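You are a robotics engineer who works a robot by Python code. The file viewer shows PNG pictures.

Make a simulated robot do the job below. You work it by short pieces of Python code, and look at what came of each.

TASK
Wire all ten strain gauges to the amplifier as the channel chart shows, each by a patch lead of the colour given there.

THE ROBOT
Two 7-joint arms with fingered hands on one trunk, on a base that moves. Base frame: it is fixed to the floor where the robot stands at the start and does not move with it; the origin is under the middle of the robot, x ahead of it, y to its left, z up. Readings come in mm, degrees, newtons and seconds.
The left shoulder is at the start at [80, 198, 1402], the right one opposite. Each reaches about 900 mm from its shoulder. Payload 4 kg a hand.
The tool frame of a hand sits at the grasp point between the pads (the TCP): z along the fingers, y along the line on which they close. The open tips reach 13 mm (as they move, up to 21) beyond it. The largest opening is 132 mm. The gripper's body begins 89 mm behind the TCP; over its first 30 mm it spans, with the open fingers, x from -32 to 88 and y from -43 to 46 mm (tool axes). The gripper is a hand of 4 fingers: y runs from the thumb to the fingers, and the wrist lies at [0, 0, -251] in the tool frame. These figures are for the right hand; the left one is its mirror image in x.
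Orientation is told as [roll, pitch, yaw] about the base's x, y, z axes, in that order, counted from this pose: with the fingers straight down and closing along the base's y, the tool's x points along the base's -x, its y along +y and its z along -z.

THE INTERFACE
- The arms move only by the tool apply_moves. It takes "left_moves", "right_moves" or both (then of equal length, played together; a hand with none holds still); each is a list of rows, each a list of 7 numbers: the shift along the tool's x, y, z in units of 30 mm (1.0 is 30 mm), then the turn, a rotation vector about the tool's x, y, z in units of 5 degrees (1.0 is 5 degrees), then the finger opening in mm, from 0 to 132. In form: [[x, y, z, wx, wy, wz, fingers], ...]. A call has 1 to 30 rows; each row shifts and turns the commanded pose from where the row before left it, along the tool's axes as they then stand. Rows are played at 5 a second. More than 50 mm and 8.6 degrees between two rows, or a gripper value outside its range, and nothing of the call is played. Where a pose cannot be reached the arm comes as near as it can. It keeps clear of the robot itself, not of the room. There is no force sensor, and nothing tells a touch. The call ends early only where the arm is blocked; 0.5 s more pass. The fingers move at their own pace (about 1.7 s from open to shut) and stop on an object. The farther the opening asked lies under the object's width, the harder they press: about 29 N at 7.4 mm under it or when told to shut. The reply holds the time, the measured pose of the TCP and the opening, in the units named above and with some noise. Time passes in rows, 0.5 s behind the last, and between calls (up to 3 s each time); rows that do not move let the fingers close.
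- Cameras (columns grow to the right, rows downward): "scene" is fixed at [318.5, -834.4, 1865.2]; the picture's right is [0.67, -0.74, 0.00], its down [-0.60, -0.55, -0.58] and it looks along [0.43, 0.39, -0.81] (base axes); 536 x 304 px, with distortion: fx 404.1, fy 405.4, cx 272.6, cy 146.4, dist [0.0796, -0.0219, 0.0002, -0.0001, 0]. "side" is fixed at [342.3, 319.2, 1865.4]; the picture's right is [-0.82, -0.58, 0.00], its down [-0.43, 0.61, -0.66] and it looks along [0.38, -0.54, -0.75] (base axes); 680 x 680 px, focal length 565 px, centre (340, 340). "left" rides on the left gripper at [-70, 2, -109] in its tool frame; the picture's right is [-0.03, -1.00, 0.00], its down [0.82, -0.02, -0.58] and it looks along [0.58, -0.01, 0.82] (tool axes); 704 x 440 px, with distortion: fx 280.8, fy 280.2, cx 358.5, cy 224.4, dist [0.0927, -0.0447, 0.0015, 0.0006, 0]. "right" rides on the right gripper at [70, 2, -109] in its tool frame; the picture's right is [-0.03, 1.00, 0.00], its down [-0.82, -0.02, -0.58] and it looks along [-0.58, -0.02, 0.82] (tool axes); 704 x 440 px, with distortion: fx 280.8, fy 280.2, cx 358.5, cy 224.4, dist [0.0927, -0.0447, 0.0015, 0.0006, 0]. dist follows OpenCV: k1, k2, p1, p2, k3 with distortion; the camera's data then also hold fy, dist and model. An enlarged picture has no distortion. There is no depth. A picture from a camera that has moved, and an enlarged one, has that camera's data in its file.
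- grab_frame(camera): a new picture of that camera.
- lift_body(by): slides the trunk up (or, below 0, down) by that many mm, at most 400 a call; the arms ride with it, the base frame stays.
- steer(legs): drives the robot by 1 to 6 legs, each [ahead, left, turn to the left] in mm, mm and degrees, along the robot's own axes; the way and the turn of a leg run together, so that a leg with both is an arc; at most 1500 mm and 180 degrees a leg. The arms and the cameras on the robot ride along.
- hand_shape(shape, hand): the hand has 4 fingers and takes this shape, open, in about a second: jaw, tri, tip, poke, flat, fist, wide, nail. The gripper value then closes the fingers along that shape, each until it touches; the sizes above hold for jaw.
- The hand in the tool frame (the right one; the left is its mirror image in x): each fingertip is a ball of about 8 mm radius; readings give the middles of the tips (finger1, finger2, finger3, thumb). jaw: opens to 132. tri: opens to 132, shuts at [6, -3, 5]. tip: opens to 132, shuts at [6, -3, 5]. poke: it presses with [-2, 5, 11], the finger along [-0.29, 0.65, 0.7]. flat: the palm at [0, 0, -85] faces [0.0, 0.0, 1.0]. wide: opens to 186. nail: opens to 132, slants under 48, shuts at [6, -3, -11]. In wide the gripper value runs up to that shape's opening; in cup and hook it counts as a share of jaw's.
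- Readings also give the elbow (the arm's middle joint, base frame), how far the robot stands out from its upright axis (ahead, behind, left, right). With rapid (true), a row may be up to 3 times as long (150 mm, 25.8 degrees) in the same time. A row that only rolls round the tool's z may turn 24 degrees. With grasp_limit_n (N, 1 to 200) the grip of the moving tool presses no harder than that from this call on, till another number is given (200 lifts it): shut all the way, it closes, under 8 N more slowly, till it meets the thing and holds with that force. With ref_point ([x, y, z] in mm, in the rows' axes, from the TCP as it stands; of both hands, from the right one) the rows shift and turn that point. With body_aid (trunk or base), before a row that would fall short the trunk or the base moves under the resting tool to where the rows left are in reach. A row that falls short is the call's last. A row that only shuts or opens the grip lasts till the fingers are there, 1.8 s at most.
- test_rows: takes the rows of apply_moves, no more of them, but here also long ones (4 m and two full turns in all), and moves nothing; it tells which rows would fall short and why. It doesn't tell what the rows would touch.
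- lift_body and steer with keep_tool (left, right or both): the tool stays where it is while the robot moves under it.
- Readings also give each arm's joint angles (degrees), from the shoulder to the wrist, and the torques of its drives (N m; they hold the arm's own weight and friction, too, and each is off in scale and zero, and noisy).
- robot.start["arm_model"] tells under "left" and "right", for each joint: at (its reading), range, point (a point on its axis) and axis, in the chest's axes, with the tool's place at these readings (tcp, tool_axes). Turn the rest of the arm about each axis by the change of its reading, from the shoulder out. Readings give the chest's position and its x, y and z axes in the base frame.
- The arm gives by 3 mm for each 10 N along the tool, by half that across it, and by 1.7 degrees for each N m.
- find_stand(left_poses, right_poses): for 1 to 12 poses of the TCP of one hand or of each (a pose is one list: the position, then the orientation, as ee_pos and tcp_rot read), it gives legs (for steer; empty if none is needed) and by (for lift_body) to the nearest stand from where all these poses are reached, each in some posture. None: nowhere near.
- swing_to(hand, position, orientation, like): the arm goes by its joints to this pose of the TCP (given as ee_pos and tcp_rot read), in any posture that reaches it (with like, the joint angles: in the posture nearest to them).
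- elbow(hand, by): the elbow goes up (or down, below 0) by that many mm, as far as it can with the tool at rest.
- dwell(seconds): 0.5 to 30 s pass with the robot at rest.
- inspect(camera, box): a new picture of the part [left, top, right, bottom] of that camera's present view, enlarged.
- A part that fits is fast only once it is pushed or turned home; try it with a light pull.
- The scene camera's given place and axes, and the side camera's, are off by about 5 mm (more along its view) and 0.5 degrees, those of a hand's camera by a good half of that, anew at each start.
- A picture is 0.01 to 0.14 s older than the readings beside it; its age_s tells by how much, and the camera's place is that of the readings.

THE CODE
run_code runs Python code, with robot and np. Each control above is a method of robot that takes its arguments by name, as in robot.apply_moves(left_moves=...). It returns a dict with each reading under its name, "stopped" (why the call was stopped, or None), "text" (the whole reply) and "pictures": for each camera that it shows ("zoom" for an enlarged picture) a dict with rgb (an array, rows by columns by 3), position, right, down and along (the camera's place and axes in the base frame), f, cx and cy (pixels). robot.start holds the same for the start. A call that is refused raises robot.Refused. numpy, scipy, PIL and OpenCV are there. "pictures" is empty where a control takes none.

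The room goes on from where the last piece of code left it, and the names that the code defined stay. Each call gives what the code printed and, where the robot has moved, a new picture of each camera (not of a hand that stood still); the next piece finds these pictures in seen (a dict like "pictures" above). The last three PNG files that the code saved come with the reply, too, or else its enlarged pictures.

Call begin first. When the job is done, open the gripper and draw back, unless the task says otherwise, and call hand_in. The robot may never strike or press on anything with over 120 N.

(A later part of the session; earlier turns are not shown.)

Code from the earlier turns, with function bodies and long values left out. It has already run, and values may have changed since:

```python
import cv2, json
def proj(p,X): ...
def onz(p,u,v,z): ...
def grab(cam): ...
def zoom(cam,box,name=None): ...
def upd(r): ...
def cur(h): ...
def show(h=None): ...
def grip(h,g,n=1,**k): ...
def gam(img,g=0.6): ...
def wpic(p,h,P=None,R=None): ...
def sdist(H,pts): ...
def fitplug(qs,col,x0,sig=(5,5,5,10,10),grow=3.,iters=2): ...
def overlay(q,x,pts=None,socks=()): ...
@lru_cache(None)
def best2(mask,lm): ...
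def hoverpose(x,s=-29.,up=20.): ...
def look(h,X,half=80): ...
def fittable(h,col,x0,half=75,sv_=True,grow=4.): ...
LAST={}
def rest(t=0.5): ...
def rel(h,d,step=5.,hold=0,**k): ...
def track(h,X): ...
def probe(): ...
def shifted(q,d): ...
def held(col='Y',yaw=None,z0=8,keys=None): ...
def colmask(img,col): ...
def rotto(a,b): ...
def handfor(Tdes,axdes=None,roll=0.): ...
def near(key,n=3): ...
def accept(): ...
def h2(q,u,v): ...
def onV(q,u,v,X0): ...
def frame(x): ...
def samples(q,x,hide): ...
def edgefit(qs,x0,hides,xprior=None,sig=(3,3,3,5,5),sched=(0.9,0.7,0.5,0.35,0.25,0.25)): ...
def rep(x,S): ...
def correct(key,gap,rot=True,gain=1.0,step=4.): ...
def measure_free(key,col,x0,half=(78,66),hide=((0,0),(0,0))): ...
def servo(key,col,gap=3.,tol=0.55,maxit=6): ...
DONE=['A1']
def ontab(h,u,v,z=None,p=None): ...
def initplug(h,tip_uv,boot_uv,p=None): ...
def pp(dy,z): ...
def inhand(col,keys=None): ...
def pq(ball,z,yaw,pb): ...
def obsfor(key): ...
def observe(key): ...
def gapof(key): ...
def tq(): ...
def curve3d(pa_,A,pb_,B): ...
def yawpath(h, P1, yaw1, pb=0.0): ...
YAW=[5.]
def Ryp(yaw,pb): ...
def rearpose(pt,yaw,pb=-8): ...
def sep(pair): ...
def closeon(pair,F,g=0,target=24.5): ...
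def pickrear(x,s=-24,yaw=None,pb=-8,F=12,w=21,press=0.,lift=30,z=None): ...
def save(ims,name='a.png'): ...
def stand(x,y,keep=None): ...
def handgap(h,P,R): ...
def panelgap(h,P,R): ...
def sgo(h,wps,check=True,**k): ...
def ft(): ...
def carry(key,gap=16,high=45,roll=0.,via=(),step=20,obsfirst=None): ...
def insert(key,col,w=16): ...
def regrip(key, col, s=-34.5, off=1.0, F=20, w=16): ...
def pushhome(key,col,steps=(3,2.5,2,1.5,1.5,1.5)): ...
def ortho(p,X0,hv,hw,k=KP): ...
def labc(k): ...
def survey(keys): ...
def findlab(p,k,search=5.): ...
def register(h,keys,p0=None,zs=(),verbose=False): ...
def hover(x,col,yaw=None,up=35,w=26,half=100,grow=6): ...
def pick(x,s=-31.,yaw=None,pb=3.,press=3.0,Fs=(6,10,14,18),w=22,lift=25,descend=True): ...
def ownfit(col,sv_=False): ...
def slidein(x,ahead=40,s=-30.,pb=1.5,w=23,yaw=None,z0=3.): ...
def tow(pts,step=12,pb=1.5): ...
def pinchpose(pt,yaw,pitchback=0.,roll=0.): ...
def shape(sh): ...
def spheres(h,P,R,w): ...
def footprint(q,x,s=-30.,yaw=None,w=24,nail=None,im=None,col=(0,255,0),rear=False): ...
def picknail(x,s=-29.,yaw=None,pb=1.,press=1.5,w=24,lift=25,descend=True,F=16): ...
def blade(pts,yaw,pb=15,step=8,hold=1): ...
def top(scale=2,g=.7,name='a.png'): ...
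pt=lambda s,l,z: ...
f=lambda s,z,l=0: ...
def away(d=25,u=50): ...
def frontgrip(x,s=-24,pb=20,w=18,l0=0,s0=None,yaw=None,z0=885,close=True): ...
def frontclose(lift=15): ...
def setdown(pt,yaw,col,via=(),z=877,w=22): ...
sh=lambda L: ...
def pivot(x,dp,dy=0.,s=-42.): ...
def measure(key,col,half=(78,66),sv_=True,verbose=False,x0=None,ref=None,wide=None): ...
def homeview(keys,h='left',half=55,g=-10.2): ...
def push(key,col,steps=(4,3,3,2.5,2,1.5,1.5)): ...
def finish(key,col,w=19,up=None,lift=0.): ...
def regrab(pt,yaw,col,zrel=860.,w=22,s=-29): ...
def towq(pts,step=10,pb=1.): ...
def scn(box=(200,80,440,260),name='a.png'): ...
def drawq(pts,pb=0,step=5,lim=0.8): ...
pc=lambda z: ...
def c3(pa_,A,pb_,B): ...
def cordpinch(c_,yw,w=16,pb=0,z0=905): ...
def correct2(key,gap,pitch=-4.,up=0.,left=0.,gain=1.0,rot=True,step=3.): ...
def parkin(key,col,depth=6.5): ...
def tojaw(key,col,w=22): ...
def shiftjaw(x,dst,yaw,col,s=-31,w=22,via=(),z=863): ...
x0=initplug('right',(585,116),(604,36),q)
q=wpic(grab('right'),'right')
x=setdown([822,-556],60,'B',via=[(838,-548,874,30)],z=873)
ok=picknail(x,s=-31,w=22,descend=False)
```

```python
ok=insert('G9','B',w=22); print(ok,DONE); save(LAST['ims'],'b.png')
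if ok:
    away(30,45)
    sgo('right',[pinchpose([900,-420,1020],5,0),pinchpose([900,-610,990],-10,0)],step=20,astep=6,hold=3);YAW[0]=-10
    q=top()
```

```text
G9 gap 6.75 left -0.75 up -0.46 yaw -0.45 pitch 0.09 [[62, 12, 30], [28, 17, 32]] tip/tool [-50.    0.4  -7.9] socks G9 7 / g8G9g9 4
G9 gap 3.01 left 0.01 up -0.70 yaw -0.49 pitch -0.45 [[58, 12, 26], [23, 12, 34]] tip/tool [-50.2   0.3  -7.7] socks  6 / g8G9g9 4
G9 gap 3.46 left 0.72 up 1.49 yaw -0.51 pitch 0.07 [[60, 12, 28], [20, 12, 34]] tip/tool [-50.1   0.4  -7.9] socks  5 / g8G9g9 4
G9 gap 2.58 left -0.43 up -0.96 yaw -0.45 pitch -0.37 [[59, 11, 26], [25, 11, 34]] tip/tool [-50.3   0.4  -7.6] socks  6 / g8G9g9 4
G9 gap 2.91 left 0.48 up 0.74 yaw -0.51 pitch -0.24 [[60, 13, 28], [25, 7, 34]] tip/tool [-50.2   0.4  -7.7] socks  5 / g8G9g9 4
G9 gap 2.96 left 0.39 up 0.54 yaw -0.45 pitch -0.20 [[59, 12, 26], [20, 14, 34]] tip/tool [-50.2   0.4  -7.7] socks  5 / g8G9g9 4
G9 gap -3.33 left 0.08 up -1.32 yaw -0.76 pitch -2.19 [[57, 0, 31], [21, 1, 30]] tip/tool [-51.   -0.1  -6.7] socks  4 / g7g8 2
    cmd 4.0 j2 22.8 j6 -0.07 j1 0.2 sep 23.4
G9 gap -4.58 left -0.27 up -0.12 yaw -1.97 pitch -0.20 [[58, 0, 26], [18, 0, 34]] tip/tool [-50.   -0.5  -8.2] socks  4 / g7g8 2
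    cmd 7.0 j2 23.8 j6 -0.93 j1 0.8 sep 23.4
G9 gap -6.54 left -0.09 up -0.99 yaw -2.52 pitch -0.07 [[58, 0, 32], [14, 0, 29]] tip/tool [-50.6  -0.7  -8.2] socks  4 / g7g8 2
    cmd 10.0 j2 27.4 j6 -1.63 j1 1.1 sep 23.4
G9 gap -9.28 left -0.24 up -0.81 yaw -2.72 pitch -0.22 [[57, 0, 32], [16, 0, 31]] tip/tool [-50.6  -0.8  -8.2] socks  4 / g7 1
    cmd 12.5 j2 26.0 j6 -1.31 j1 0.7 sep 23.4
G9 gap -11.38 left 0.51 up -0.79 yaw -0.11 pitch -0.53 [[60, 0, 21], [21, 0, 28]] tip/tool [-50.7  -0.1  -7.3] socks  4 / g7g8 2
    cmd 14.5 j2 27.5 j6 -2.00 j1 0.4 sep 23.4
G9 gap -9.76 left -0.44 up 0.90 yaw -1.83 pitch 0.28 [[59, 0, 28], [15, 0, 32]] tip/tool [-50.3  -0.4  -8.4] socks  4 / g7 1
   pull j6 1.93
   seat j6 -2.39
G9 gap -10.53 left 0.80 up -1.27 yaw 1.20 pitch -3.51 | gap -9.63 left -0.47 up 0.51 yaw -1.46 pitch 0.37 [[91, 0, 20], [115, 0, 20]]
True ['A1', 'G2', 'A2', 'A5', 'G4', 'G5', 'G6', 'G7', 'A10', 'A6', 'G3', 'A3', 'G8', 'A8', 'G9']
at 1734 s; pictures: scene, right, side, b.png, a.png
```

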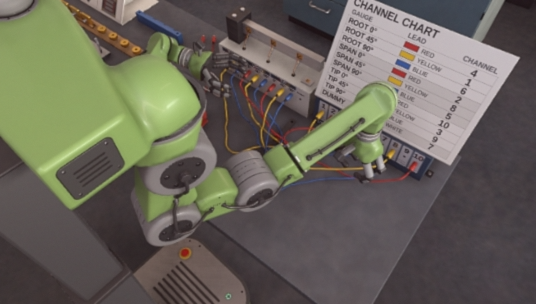

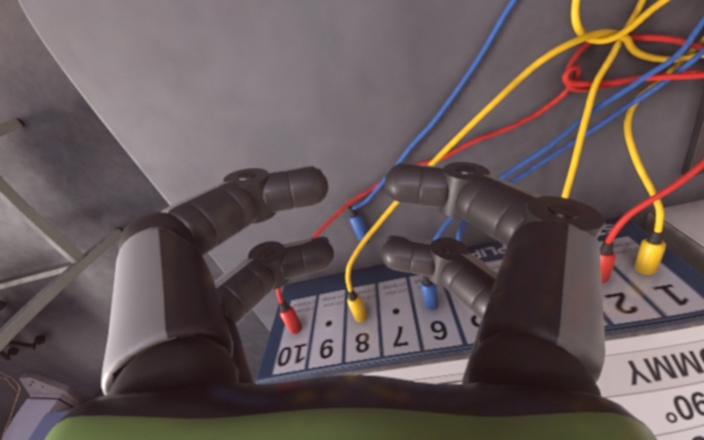

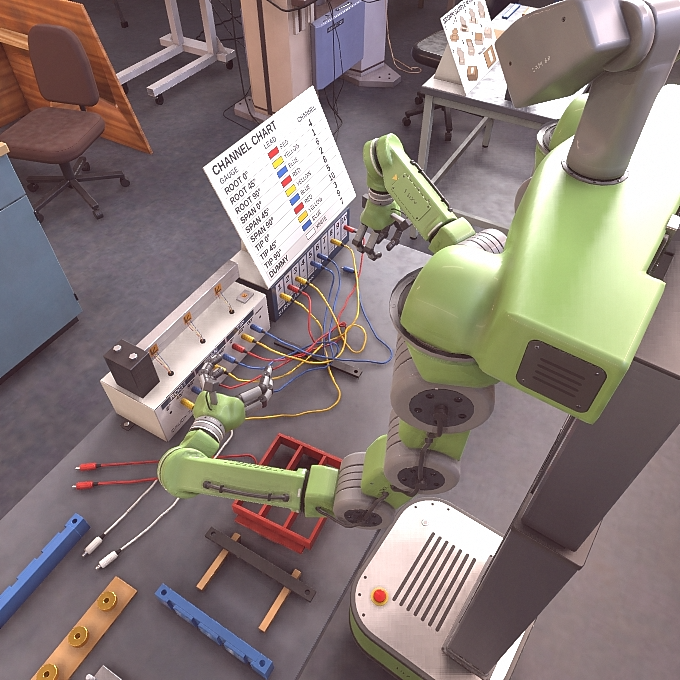

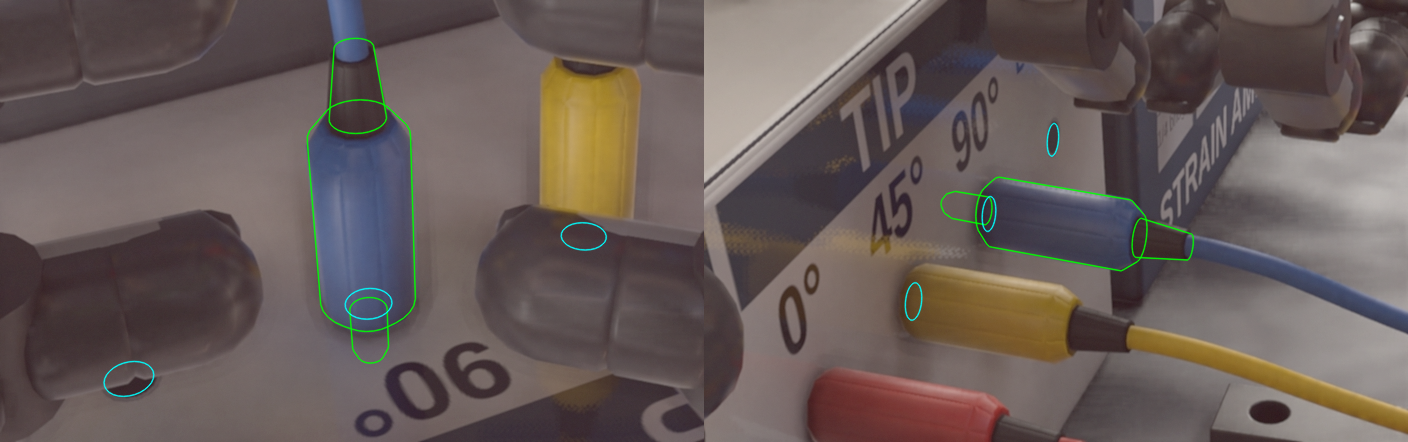

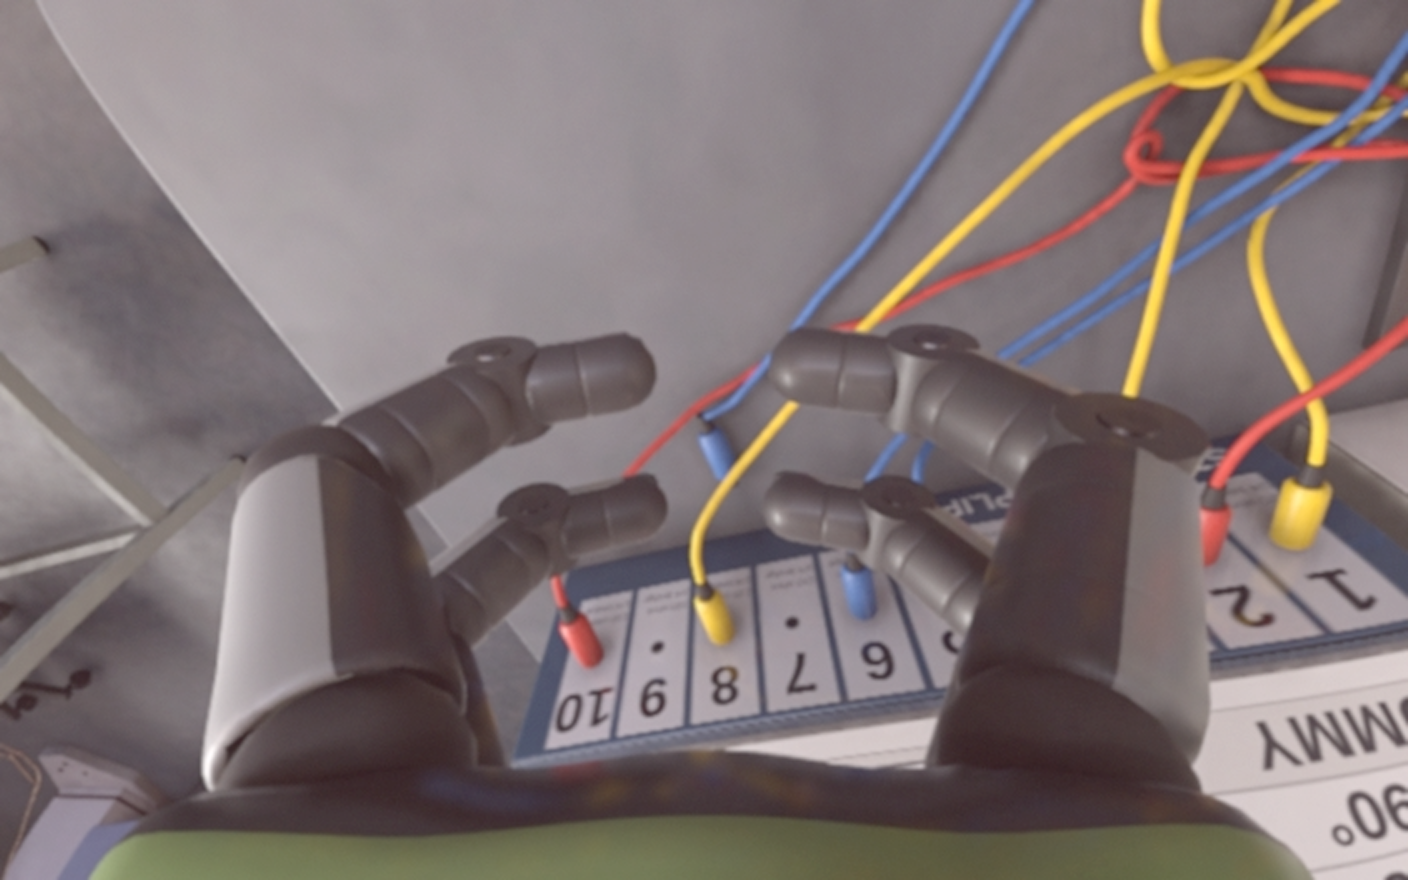

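```python
ps=grab('side')
z1=zoom('side',[320,240,420,380]);save([z1['rgb']])
B=c3(q,[(360,205),(380,183),(400,160),(430,128),(460,85),(490,38),(514,3)],ps,[(353,271),(358,285),(362,305),(368,325),(377,340),(388,350),(392,357)])
print([onz(q,*uv,851).round(0) for uv in [(430,128),(460,85),(490,38),(514,3)]])
print([onz(ps,*uv,851).round(0) for uv in [(368,325),(377,340),(388,350),(392,357),(385,361),(360,360)]])
```

```text
[[954.0, -619.0, 856.0], [931.0, -596.0, 863.0], [912.0, -576.0, 864.0], [890.0, -550.0, 865.0], [865.0, -526.0, 859.0], [841.0, -505.0, 853.0], [825.0, -491.0, 852.0]]
[array([ 895., -548.,  851.]), array([ 867., -524.,  851.]), array([ 841., -505.,  851.]), array([ 825., -491.,  851.])]
[array([ 832., -497.,  851.]), array([ 788., -468.,  851.]), array([ 749., -456.,  851.]), array([ 730., -443.,  851.]), array([ 737., -424.,  851.]), array([ 786., -393.,  851.])]
at 1734 s; pictures: a.png
```

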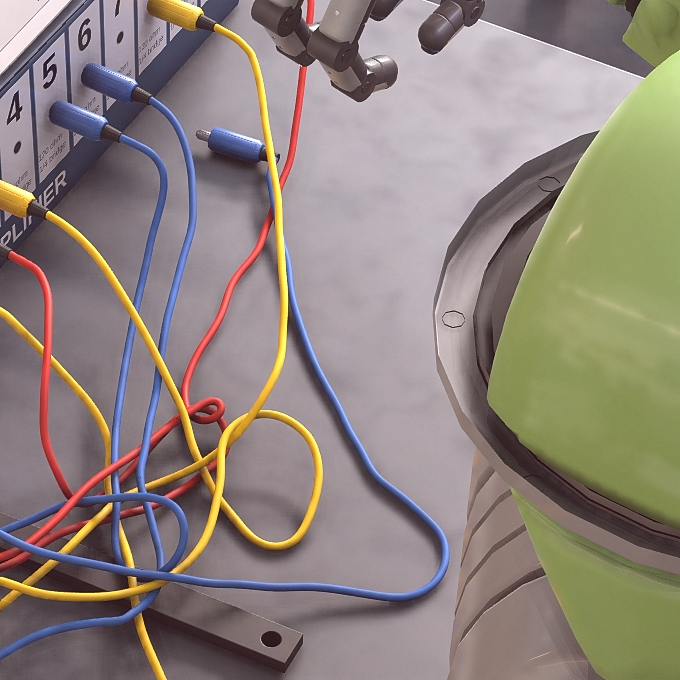

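```python
f=lambda pts:[(320+u/6.8,240+v/6.8) for u,v in pts] 
zz=z1;print(zz['rgb'].shape)
Yb=[(250,70),(272,180),(283,290),(278,365),(255,410),(228,445)]
Y2=c3(q,[(370,228),(397,202),(432,163),(480,113),(530,70),(580,42)],zz,Yb)
Lp=c3(q,[(575,3),(578,28),(600,33)],zz,[(228,445),(245,420),(275,413),(310,435),(320,480),(300,530),(270,546),(235,520)])
print([onz(zz,*uv,870).round(0) for uv in [(275,413),(310,435),(320,480),(300,530)]])
print([onz(zz,*uv,851).round(0) for uv in [(345,425),(372,470),(410,497),(437,530),(445,565),(425,592),(390,597)]])
```

```text
(680, 680, 3)
[[952.0, -610.0, 899.0], [930.0, -585.0, 900.0], [906.0, -555.0, 896.0], [879.0, -521.0, 888.0], [872.0, -466.0, 833.0], [853.0, -458.0, 874.0]]
[[831.0, -463.0, 871.0], [844.0, -461.0, 874.0], [849.0, -449.0, 878.0]]
[array([ 846., -466.,  870.]), array([ 823., -463.,  870.]), array([ 803., -441.,  870.]), array([ 793., -409.,  870.])]
[array([ 822., -494.,  851.]), array([ 794., -476.,  851.]), array([ 769., -472.,  851.]), array([ 747., -461.,  851.]), array([ 732., -445.,  851.]), array([ 731., -425.,  851.]), array([ 743., -412.,  851.])]
at 1734 s; pictures: none, as the robot has not moved
```

```python
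stand(305,-275,keep='both')
sgo('right',[pinchpose([780,-473,935],-15,0)],step=20,hold=3);YAW[0]=-15;q=top()
print([onz(q,*uv,851).round(0) for uv in [(352,200),(352,150)]])
im=gam(q['rgb'],.7).copy()
for p in [(794,-476),(780,-473),(769,-472),(747,-461)]: cv2.circle(im,tuple(int(v) for v in proj(q,[np.array([*p,851.])])[0]),2,(0,255,0),-1)
save([cv2.resize(im,None,fx=2,fy=2,interpolation=cv2.INTER_CUBIC)])
```

```text
base [305.9, -274.7, 0.6]
[array([ 796., -484.,  851.]), array([ 759., -473.,  851.])]
at 1740 s; pictures: scene, right, side, a.png
```

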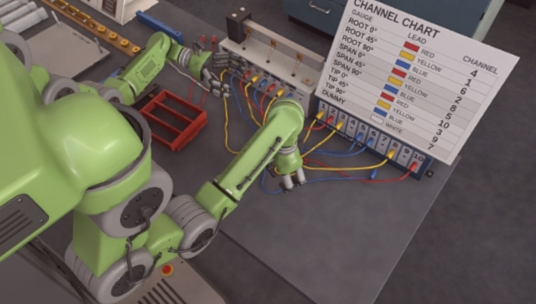

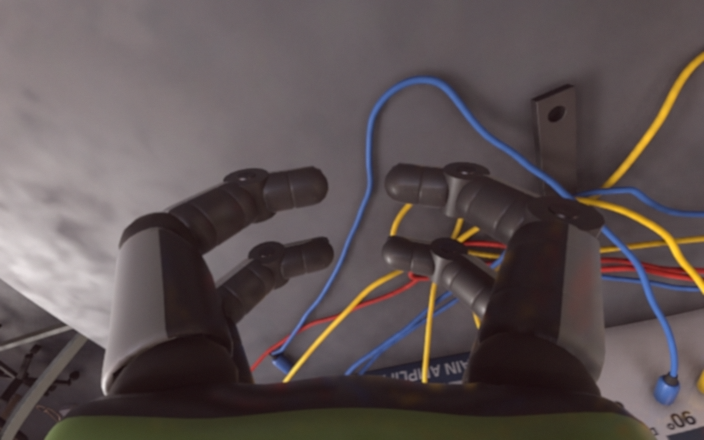

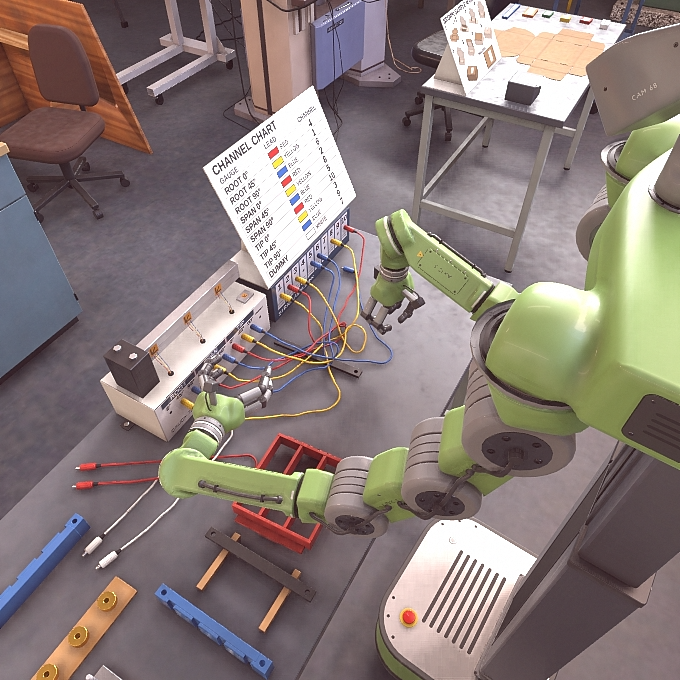

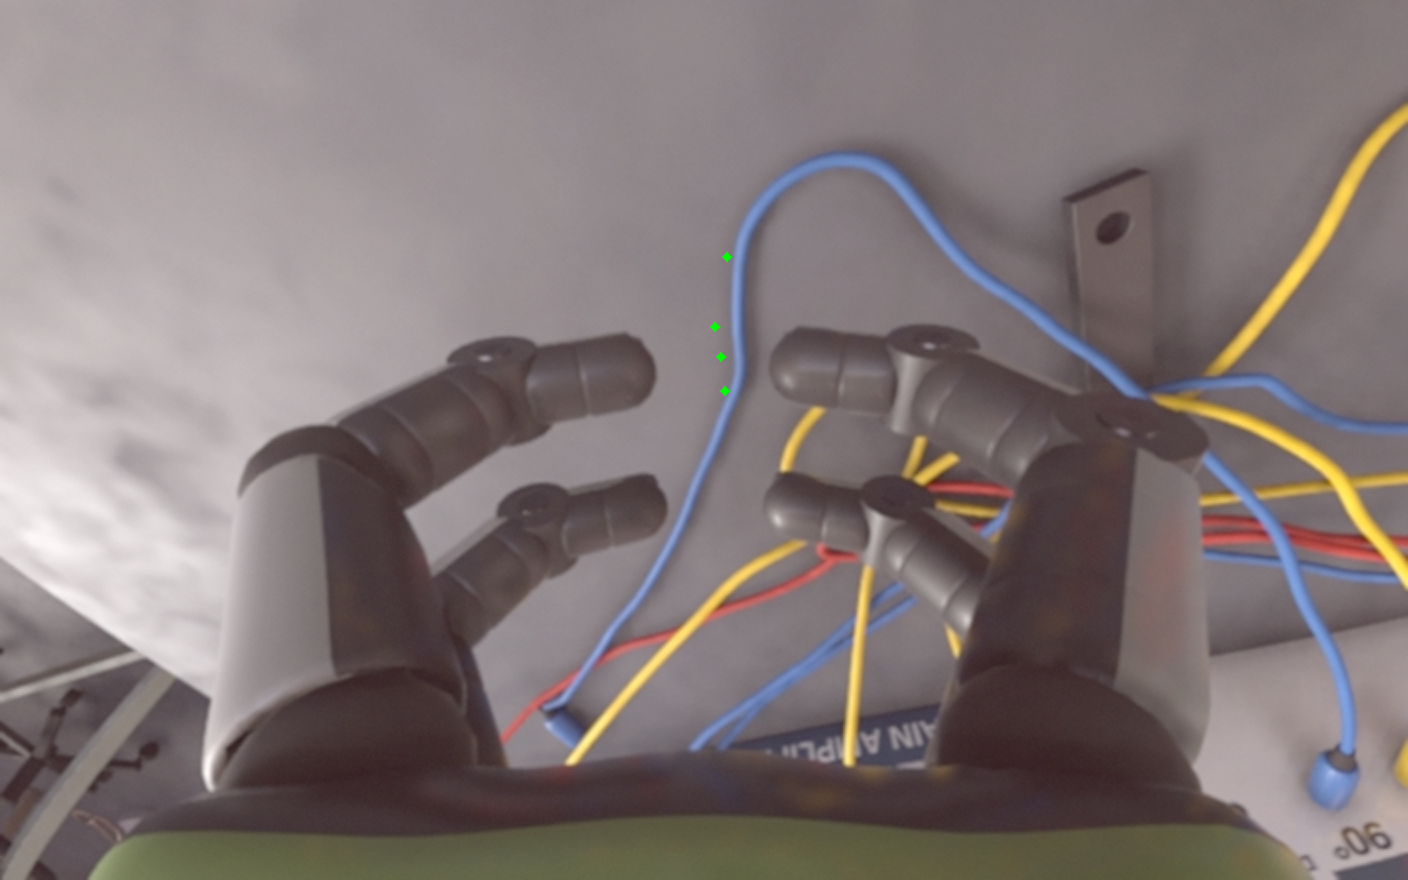

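```python
a_=onz(q,369.5,174,851);b_=onz(q,371,122,851);yw=np.degrees(np.arctan2(*(a_-b_)[[1,0]]));print(a_,b_,yw)
a=cordpinch(a_,yw,w=16);b=gam(zoom('right',[150,50,570,320])['rgb'],.7);save([a,b],'b.png')
if sep('front')>12.8:
    grip('right',0,2,grasp_limit_n=7)
    drawq([(a_[0],a_[1],868,yw),(752,-505,872,-22),(735,-545,872,-20)],step=8,lim=1.0)
q=top()
```

```text
[ 778.79 -465.99  851.  ] [ 744.74 -455.64  851.  ] -16.908934784808977
front sep 14.7 z -9.9 rear sep 11.8 z -10.3 tcp z 847.5 j3 8.53 j4 4.63
(np.float64(778.7897332133015), np.float64(-465.993758481138), 868, np.float64(-16.908934784808977)) sep 14.7/11.3 [0.0, 11.1, 10.05, 4.82, -0.05, 0.17, -0.03]
(752, -505, 872, -22) sep 14.7/13.7 [0.76, 6.48, 8.29, 4.18, -0.95, 0.14, -0.18]
(735, -545, 872, -20) sep 14.7/10.0 [0.47, 7.16, 10.04, 5.63, -0.11, 0.2, -0.08]
at 1751 s; pictures: scene, right, side, b.png, a.png
```

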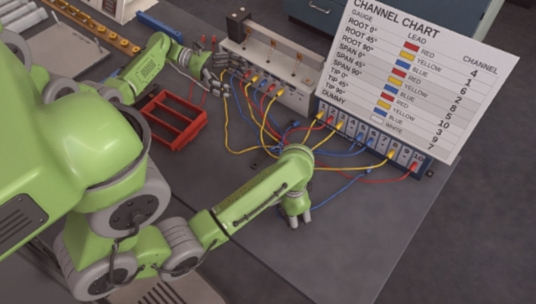

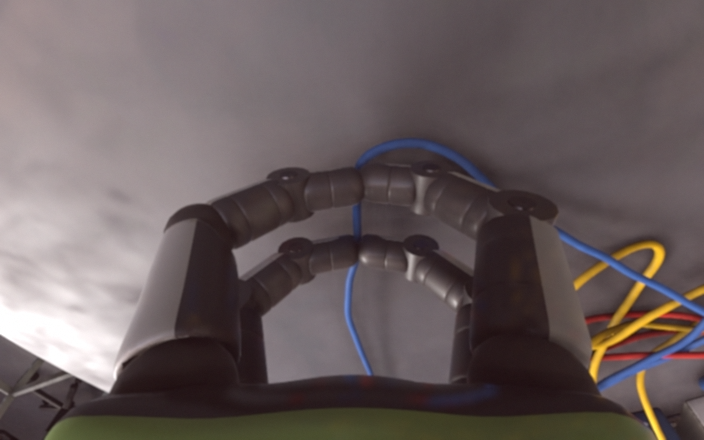

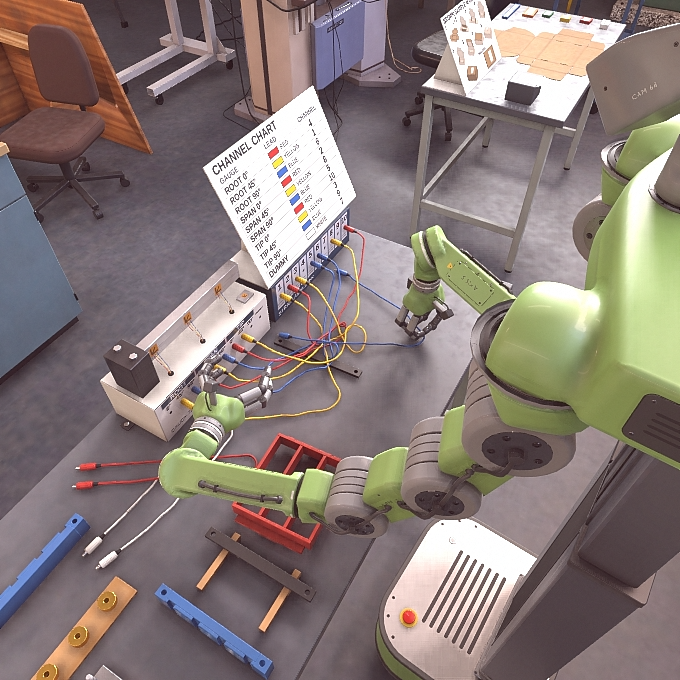

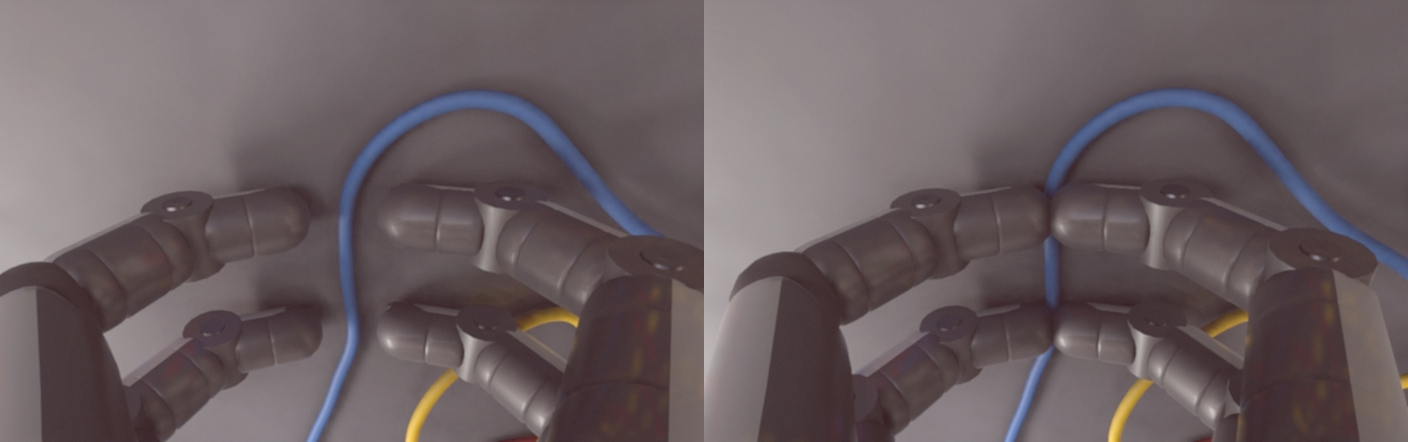

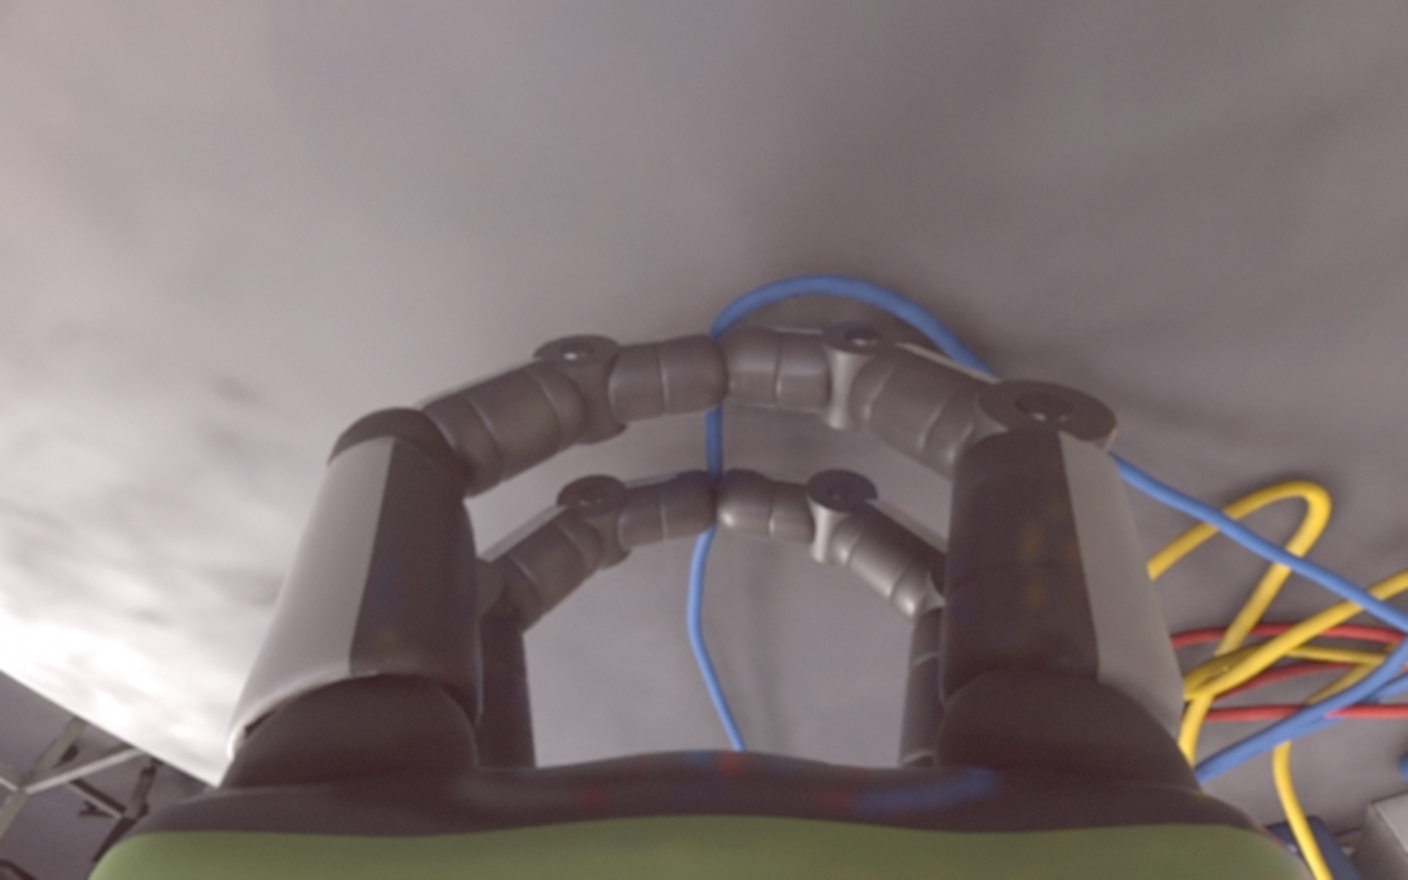

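```python
DONE.remove('G9')
z1=zoom('side',[240,245,400,385]);z2=zoom('left',[250,60,560,260]);save([z1['rgb'],gam(z2['rgb'],.7)])
```

```text
at 1751 s; pictures: a.png
```

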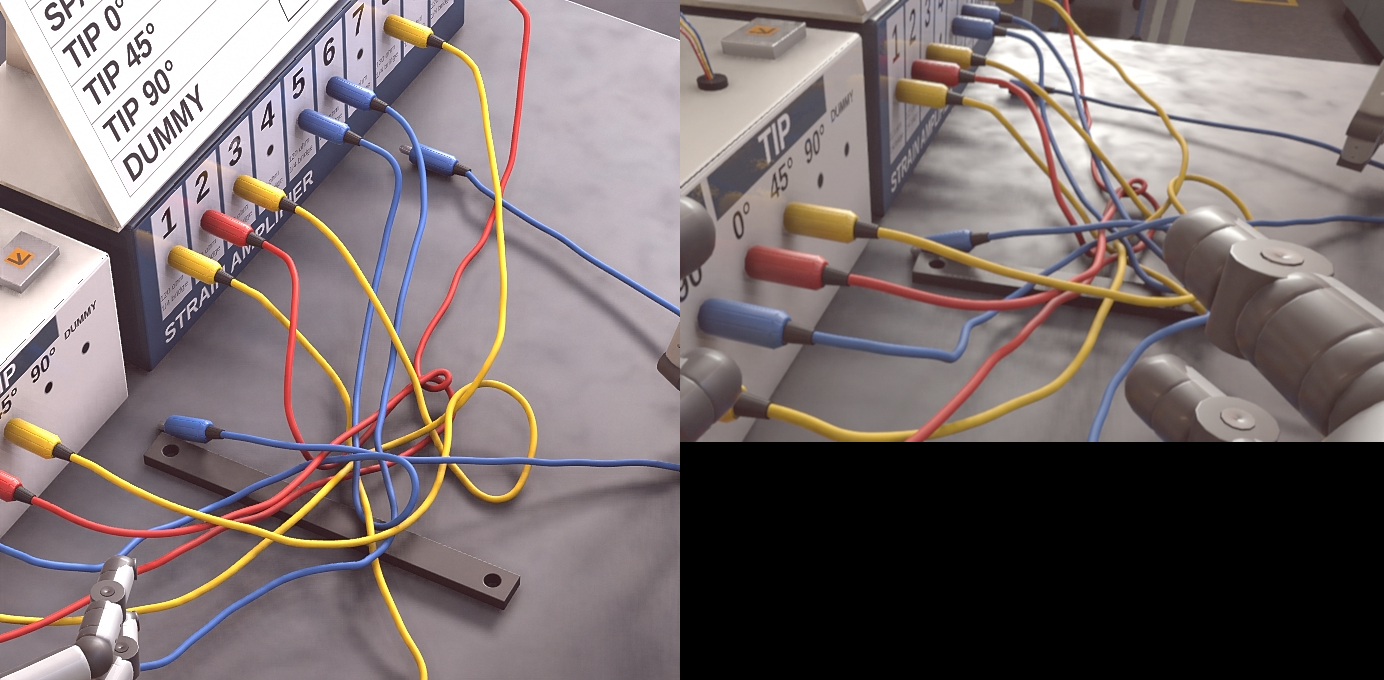

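```python
P,R=cur('left');sgo('left',[(P+[-15,30,70],R)],step=15,hold=0)
stand(205,-275,keep='right')
print(drawq([(735,-550,915,-20),(705,-560,925,-17),(675,-570,930,-14),(640,-580,930,-10)],step=6,lim=0.55))
z1=zoom('side',[260,245,440,405]);save([z1['rgb']])
```

```text
base [206.3, -279.0, -0.1]
(735, -550, 915, -20) sep 14.7/9.5 [0.32, 16.41, 10.66, 5.14, 0.12, -0.01, -0.06]
(705, -560, 925, -17) sep 14.7/9.5 [0.23, 14.17, 10.6, 5.13, -0.12, 0.17, -0.08]
(675, -570, 930, -14) sep 14.7/9.5 [-0.2, 12.33, 11.11, 4.97, -0.08, 0.19, -0.01]
(640, -580, 930, -10) sep 14.7/9.5 [0.23, 9.34, 10.45, 5.12, -0.14, 0.15, -0.07]
True
at 1764 s; pictures: scene, right, left, side, a.png
```

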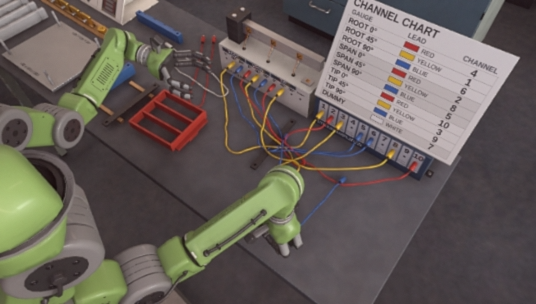

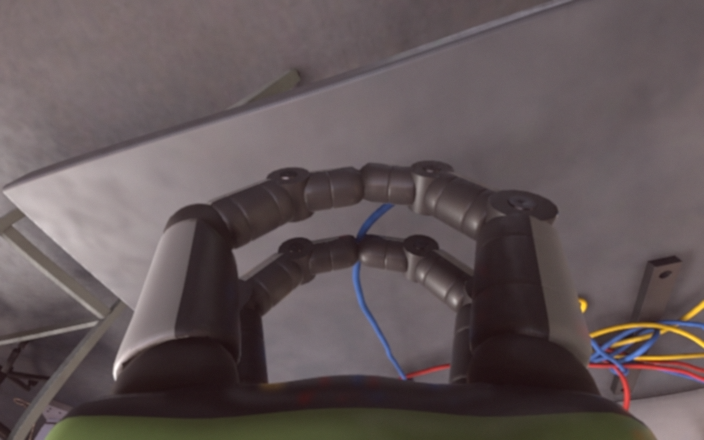

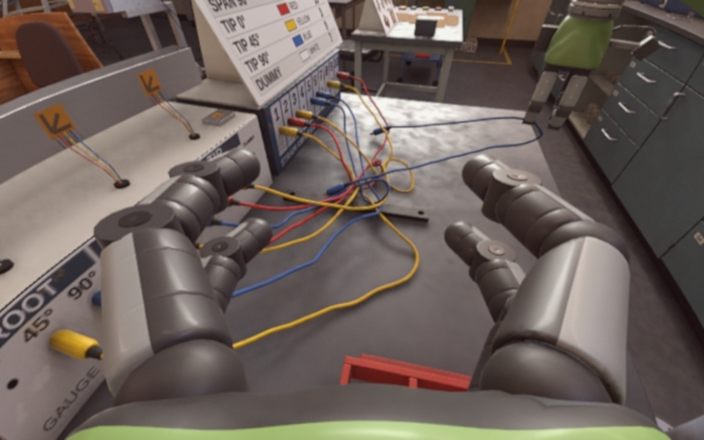

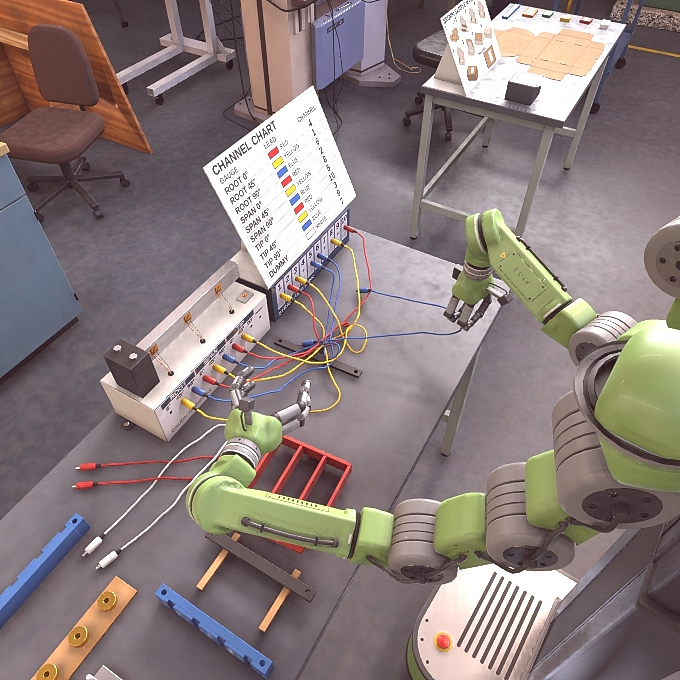

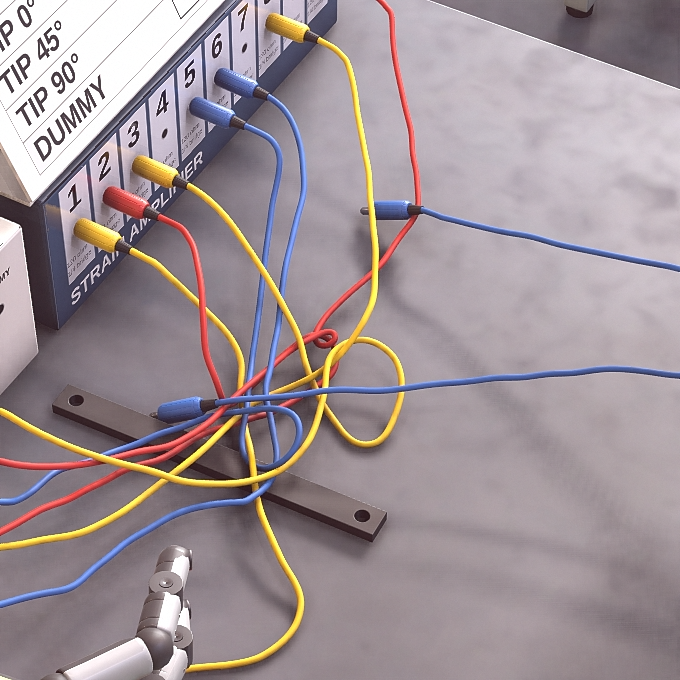

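```python
print(drawq([(655,-578,985,-10),(680,-575,1040,-10),(710,-585,1090,-10),(740,-620,1115,-10)],step=7,lim=0.55))
z1=zoom('side',[260,225,460,425]);save([z1['rgb']])
```

```text
(655, -578, 985, -10) sep 14.7/9.5 [0.1, 10.94, 11.08, 4.66, -0.11, 0.14, -0.04]
(680, -575, 1040, -10) sep 14.7/9.5 [-0.16, 11.97, 11.54, 5.62, 0.1, -0.13, 0.0]
Traceback (most recent call last):
  File "code256", line 1, in <module>
    print(drawq([(655,-578,985,-10),(680,-575,1040,-10),(710,-585,1090,-10),(740,-620,1115,-10)],step=7,lim=0.55))
          ~~~~~^^^^^^^^^^^^^^^^^^^^^^^^^^^^^^^^^^^^^^^^^^^^^^^^^^^^^^^^^^^^^^^^^^^^^^^^^^^^^^^^^^^^^^^^^^^^^^^^^^
  File "code178", line 4, in drawq
    sgo('right',[pinchpose([x_,y_,z_],yaw,pb)],step=step,astep=6,hold=1);YAW[0]=yaw
    ~~~^^^^^^^^^^^^^^^^^^^^^^^^^^^^^^^^^^^^^^^^^^^^^^^^^^^^^^^^^^^^^^^^^
  File "code71", line 33, in sgo
    if not t.startswith('every row'): raise RuntimeError(t[:700])
                                      ^^^^^^^^^^^^^^^^^^^^^^^^^^^
RuntimeError: right hand would fall short: row 8 (row 8: joint 3, 6 at its end (1 is at the shoulder); short by 5.0 mm and 0.0 degrees; the last pose is in reach with the trunk moved by 50.0 mm; with body_aid the robot looks for a place from which the rows are in reach)
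right fingertips at the last pose, as now bent (base frame): [[677.0, -574.0, 1088.0], [712.0, -580.0, 1089.0], [710.0, -594.0, 1089.0], [675.0, -584.0, 1091.0]]
at 1770 s; pictures: scene, right, side
```

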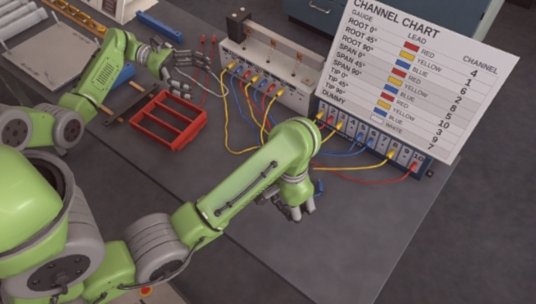

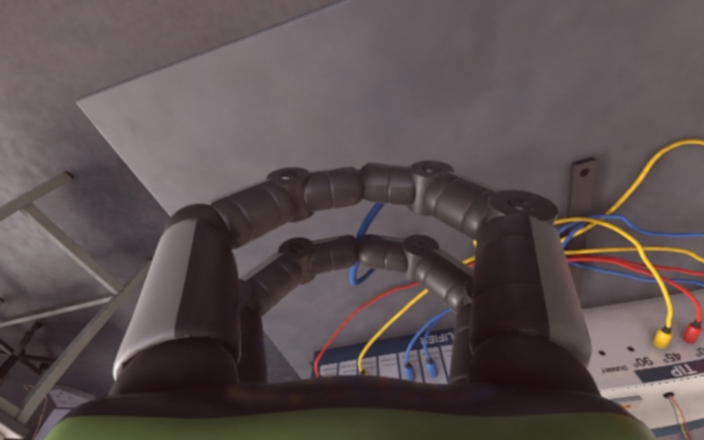

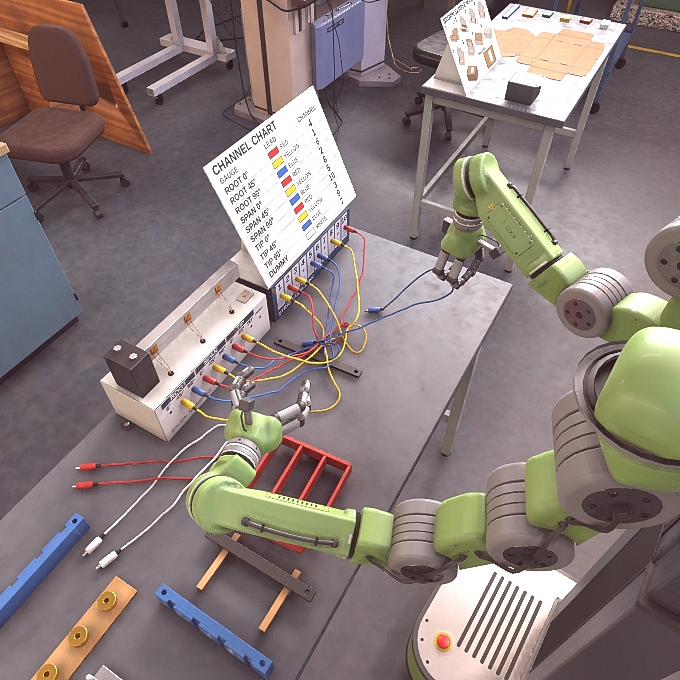

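```python
upd(robot.lift_body(by=90));show('right');print(tq())
print(drawq([(710,-620,1130,-10),(730,-670,1130,-10)],step=7,lim=0.55))
z1=zoom('side',[260,225,460,425]);save([z1['rgb']])
```

```text
right [663.1, -572.7, 1100.7] [-0.1, 0.2, -9.9] w 0.2 q [14.6, -24.0, 93.7, 46.4, 111.8, 157.2, 17.2] el [382.9, -496.1, 1250.9]
base [206.3, -279.1, -0.1] chest [205.6, -274.6, 1427.7] t 1771.2
[0.82, 12.7, 11.89, 5.16, -0.16, 0.11, -0.09]
(710, -620, 1130, -10) sep 14.7/9.5 [-0.33, 15.3, 12.0, 5.62, 0.03, -0.11, 0.02]
(730, -670, 1130, -10) sep 14.7/9.5 [0.18, 17.41, 12.07, 5.2, 0.05, 0.02, 0.02]
True
at 1776 s; pictures: scene, right, left, side, a.png
```

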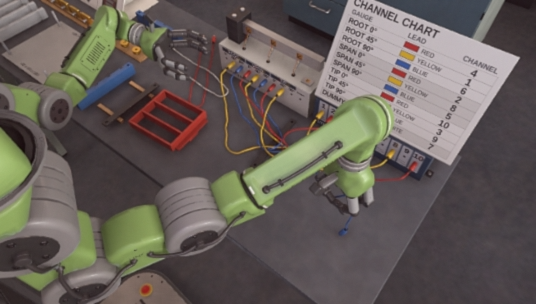

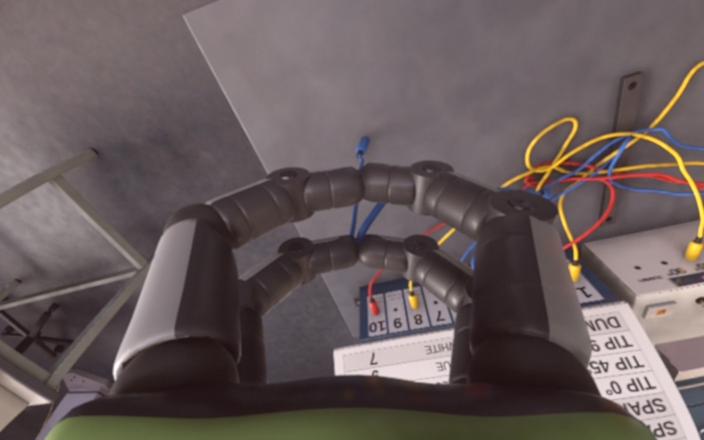

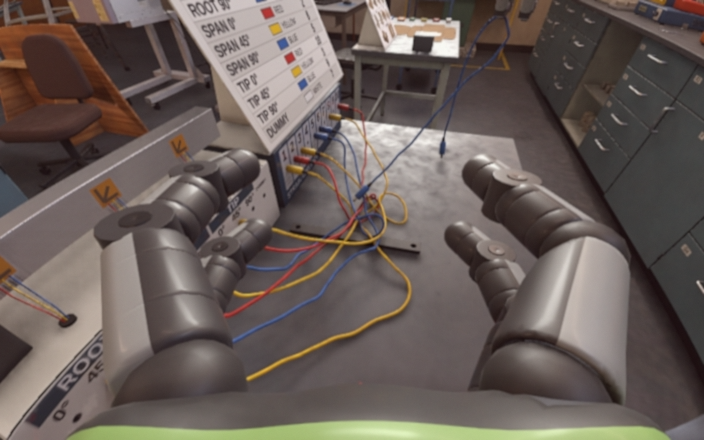

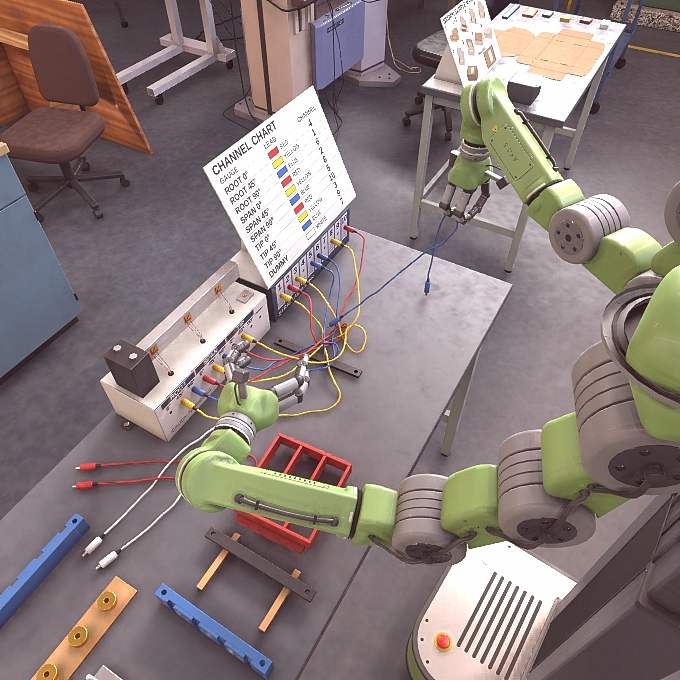

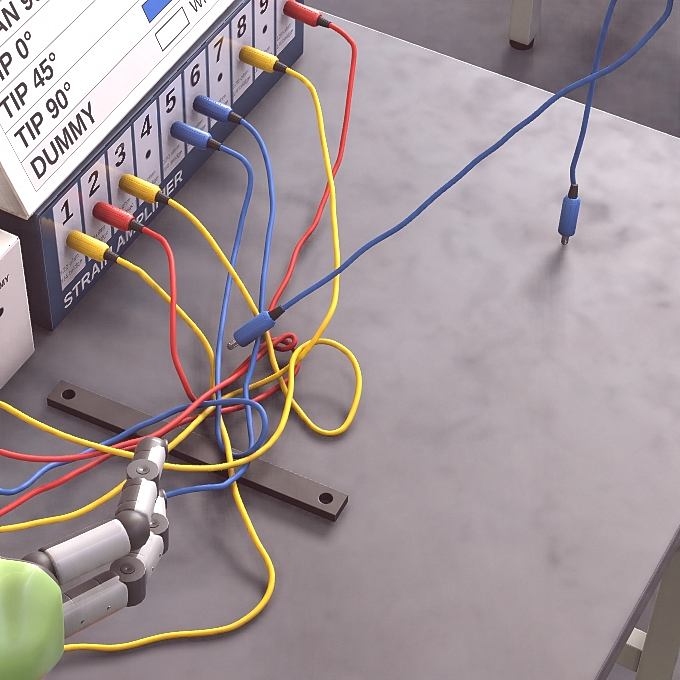

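```python
upd(robot.lift_body(by=70));show('right')
P,R=cur('right');z=P[2]+11
print(drawq([(745,-710,z,-10),(760,-740,z,-10)],step=6,lim=0.55))
z1=zoom('side',[280,180,500,400]);save([z1['rgb']])
```

```text
right [711.3, -665.8, 1118.5] [0.1, -0.2, -10.2] w 0.2 q [24.4, 1.2, 81.3, 32.1, 116.9, 151.8, 12.3] el [442.9, -545.0, 1279.5]
base [206.3, -279.1, -0.1] chest [206.0, -275.7, 1431.9] t 1777.1
(745, -710, np.float64(1129.5), -10) sep 14.7/9.5 [0.1, 20.01, 11.88, 5.35, 0.0, -0.05, 0.02]
(760, -740, np.float64(1129.5), -10) sep 14.7/9.5 [0.55, 23.08, 11.57, 5.22, -0.1, -0.11, -0.06]
True
at 1781 s; pictures: scene, right, side, a.png
```

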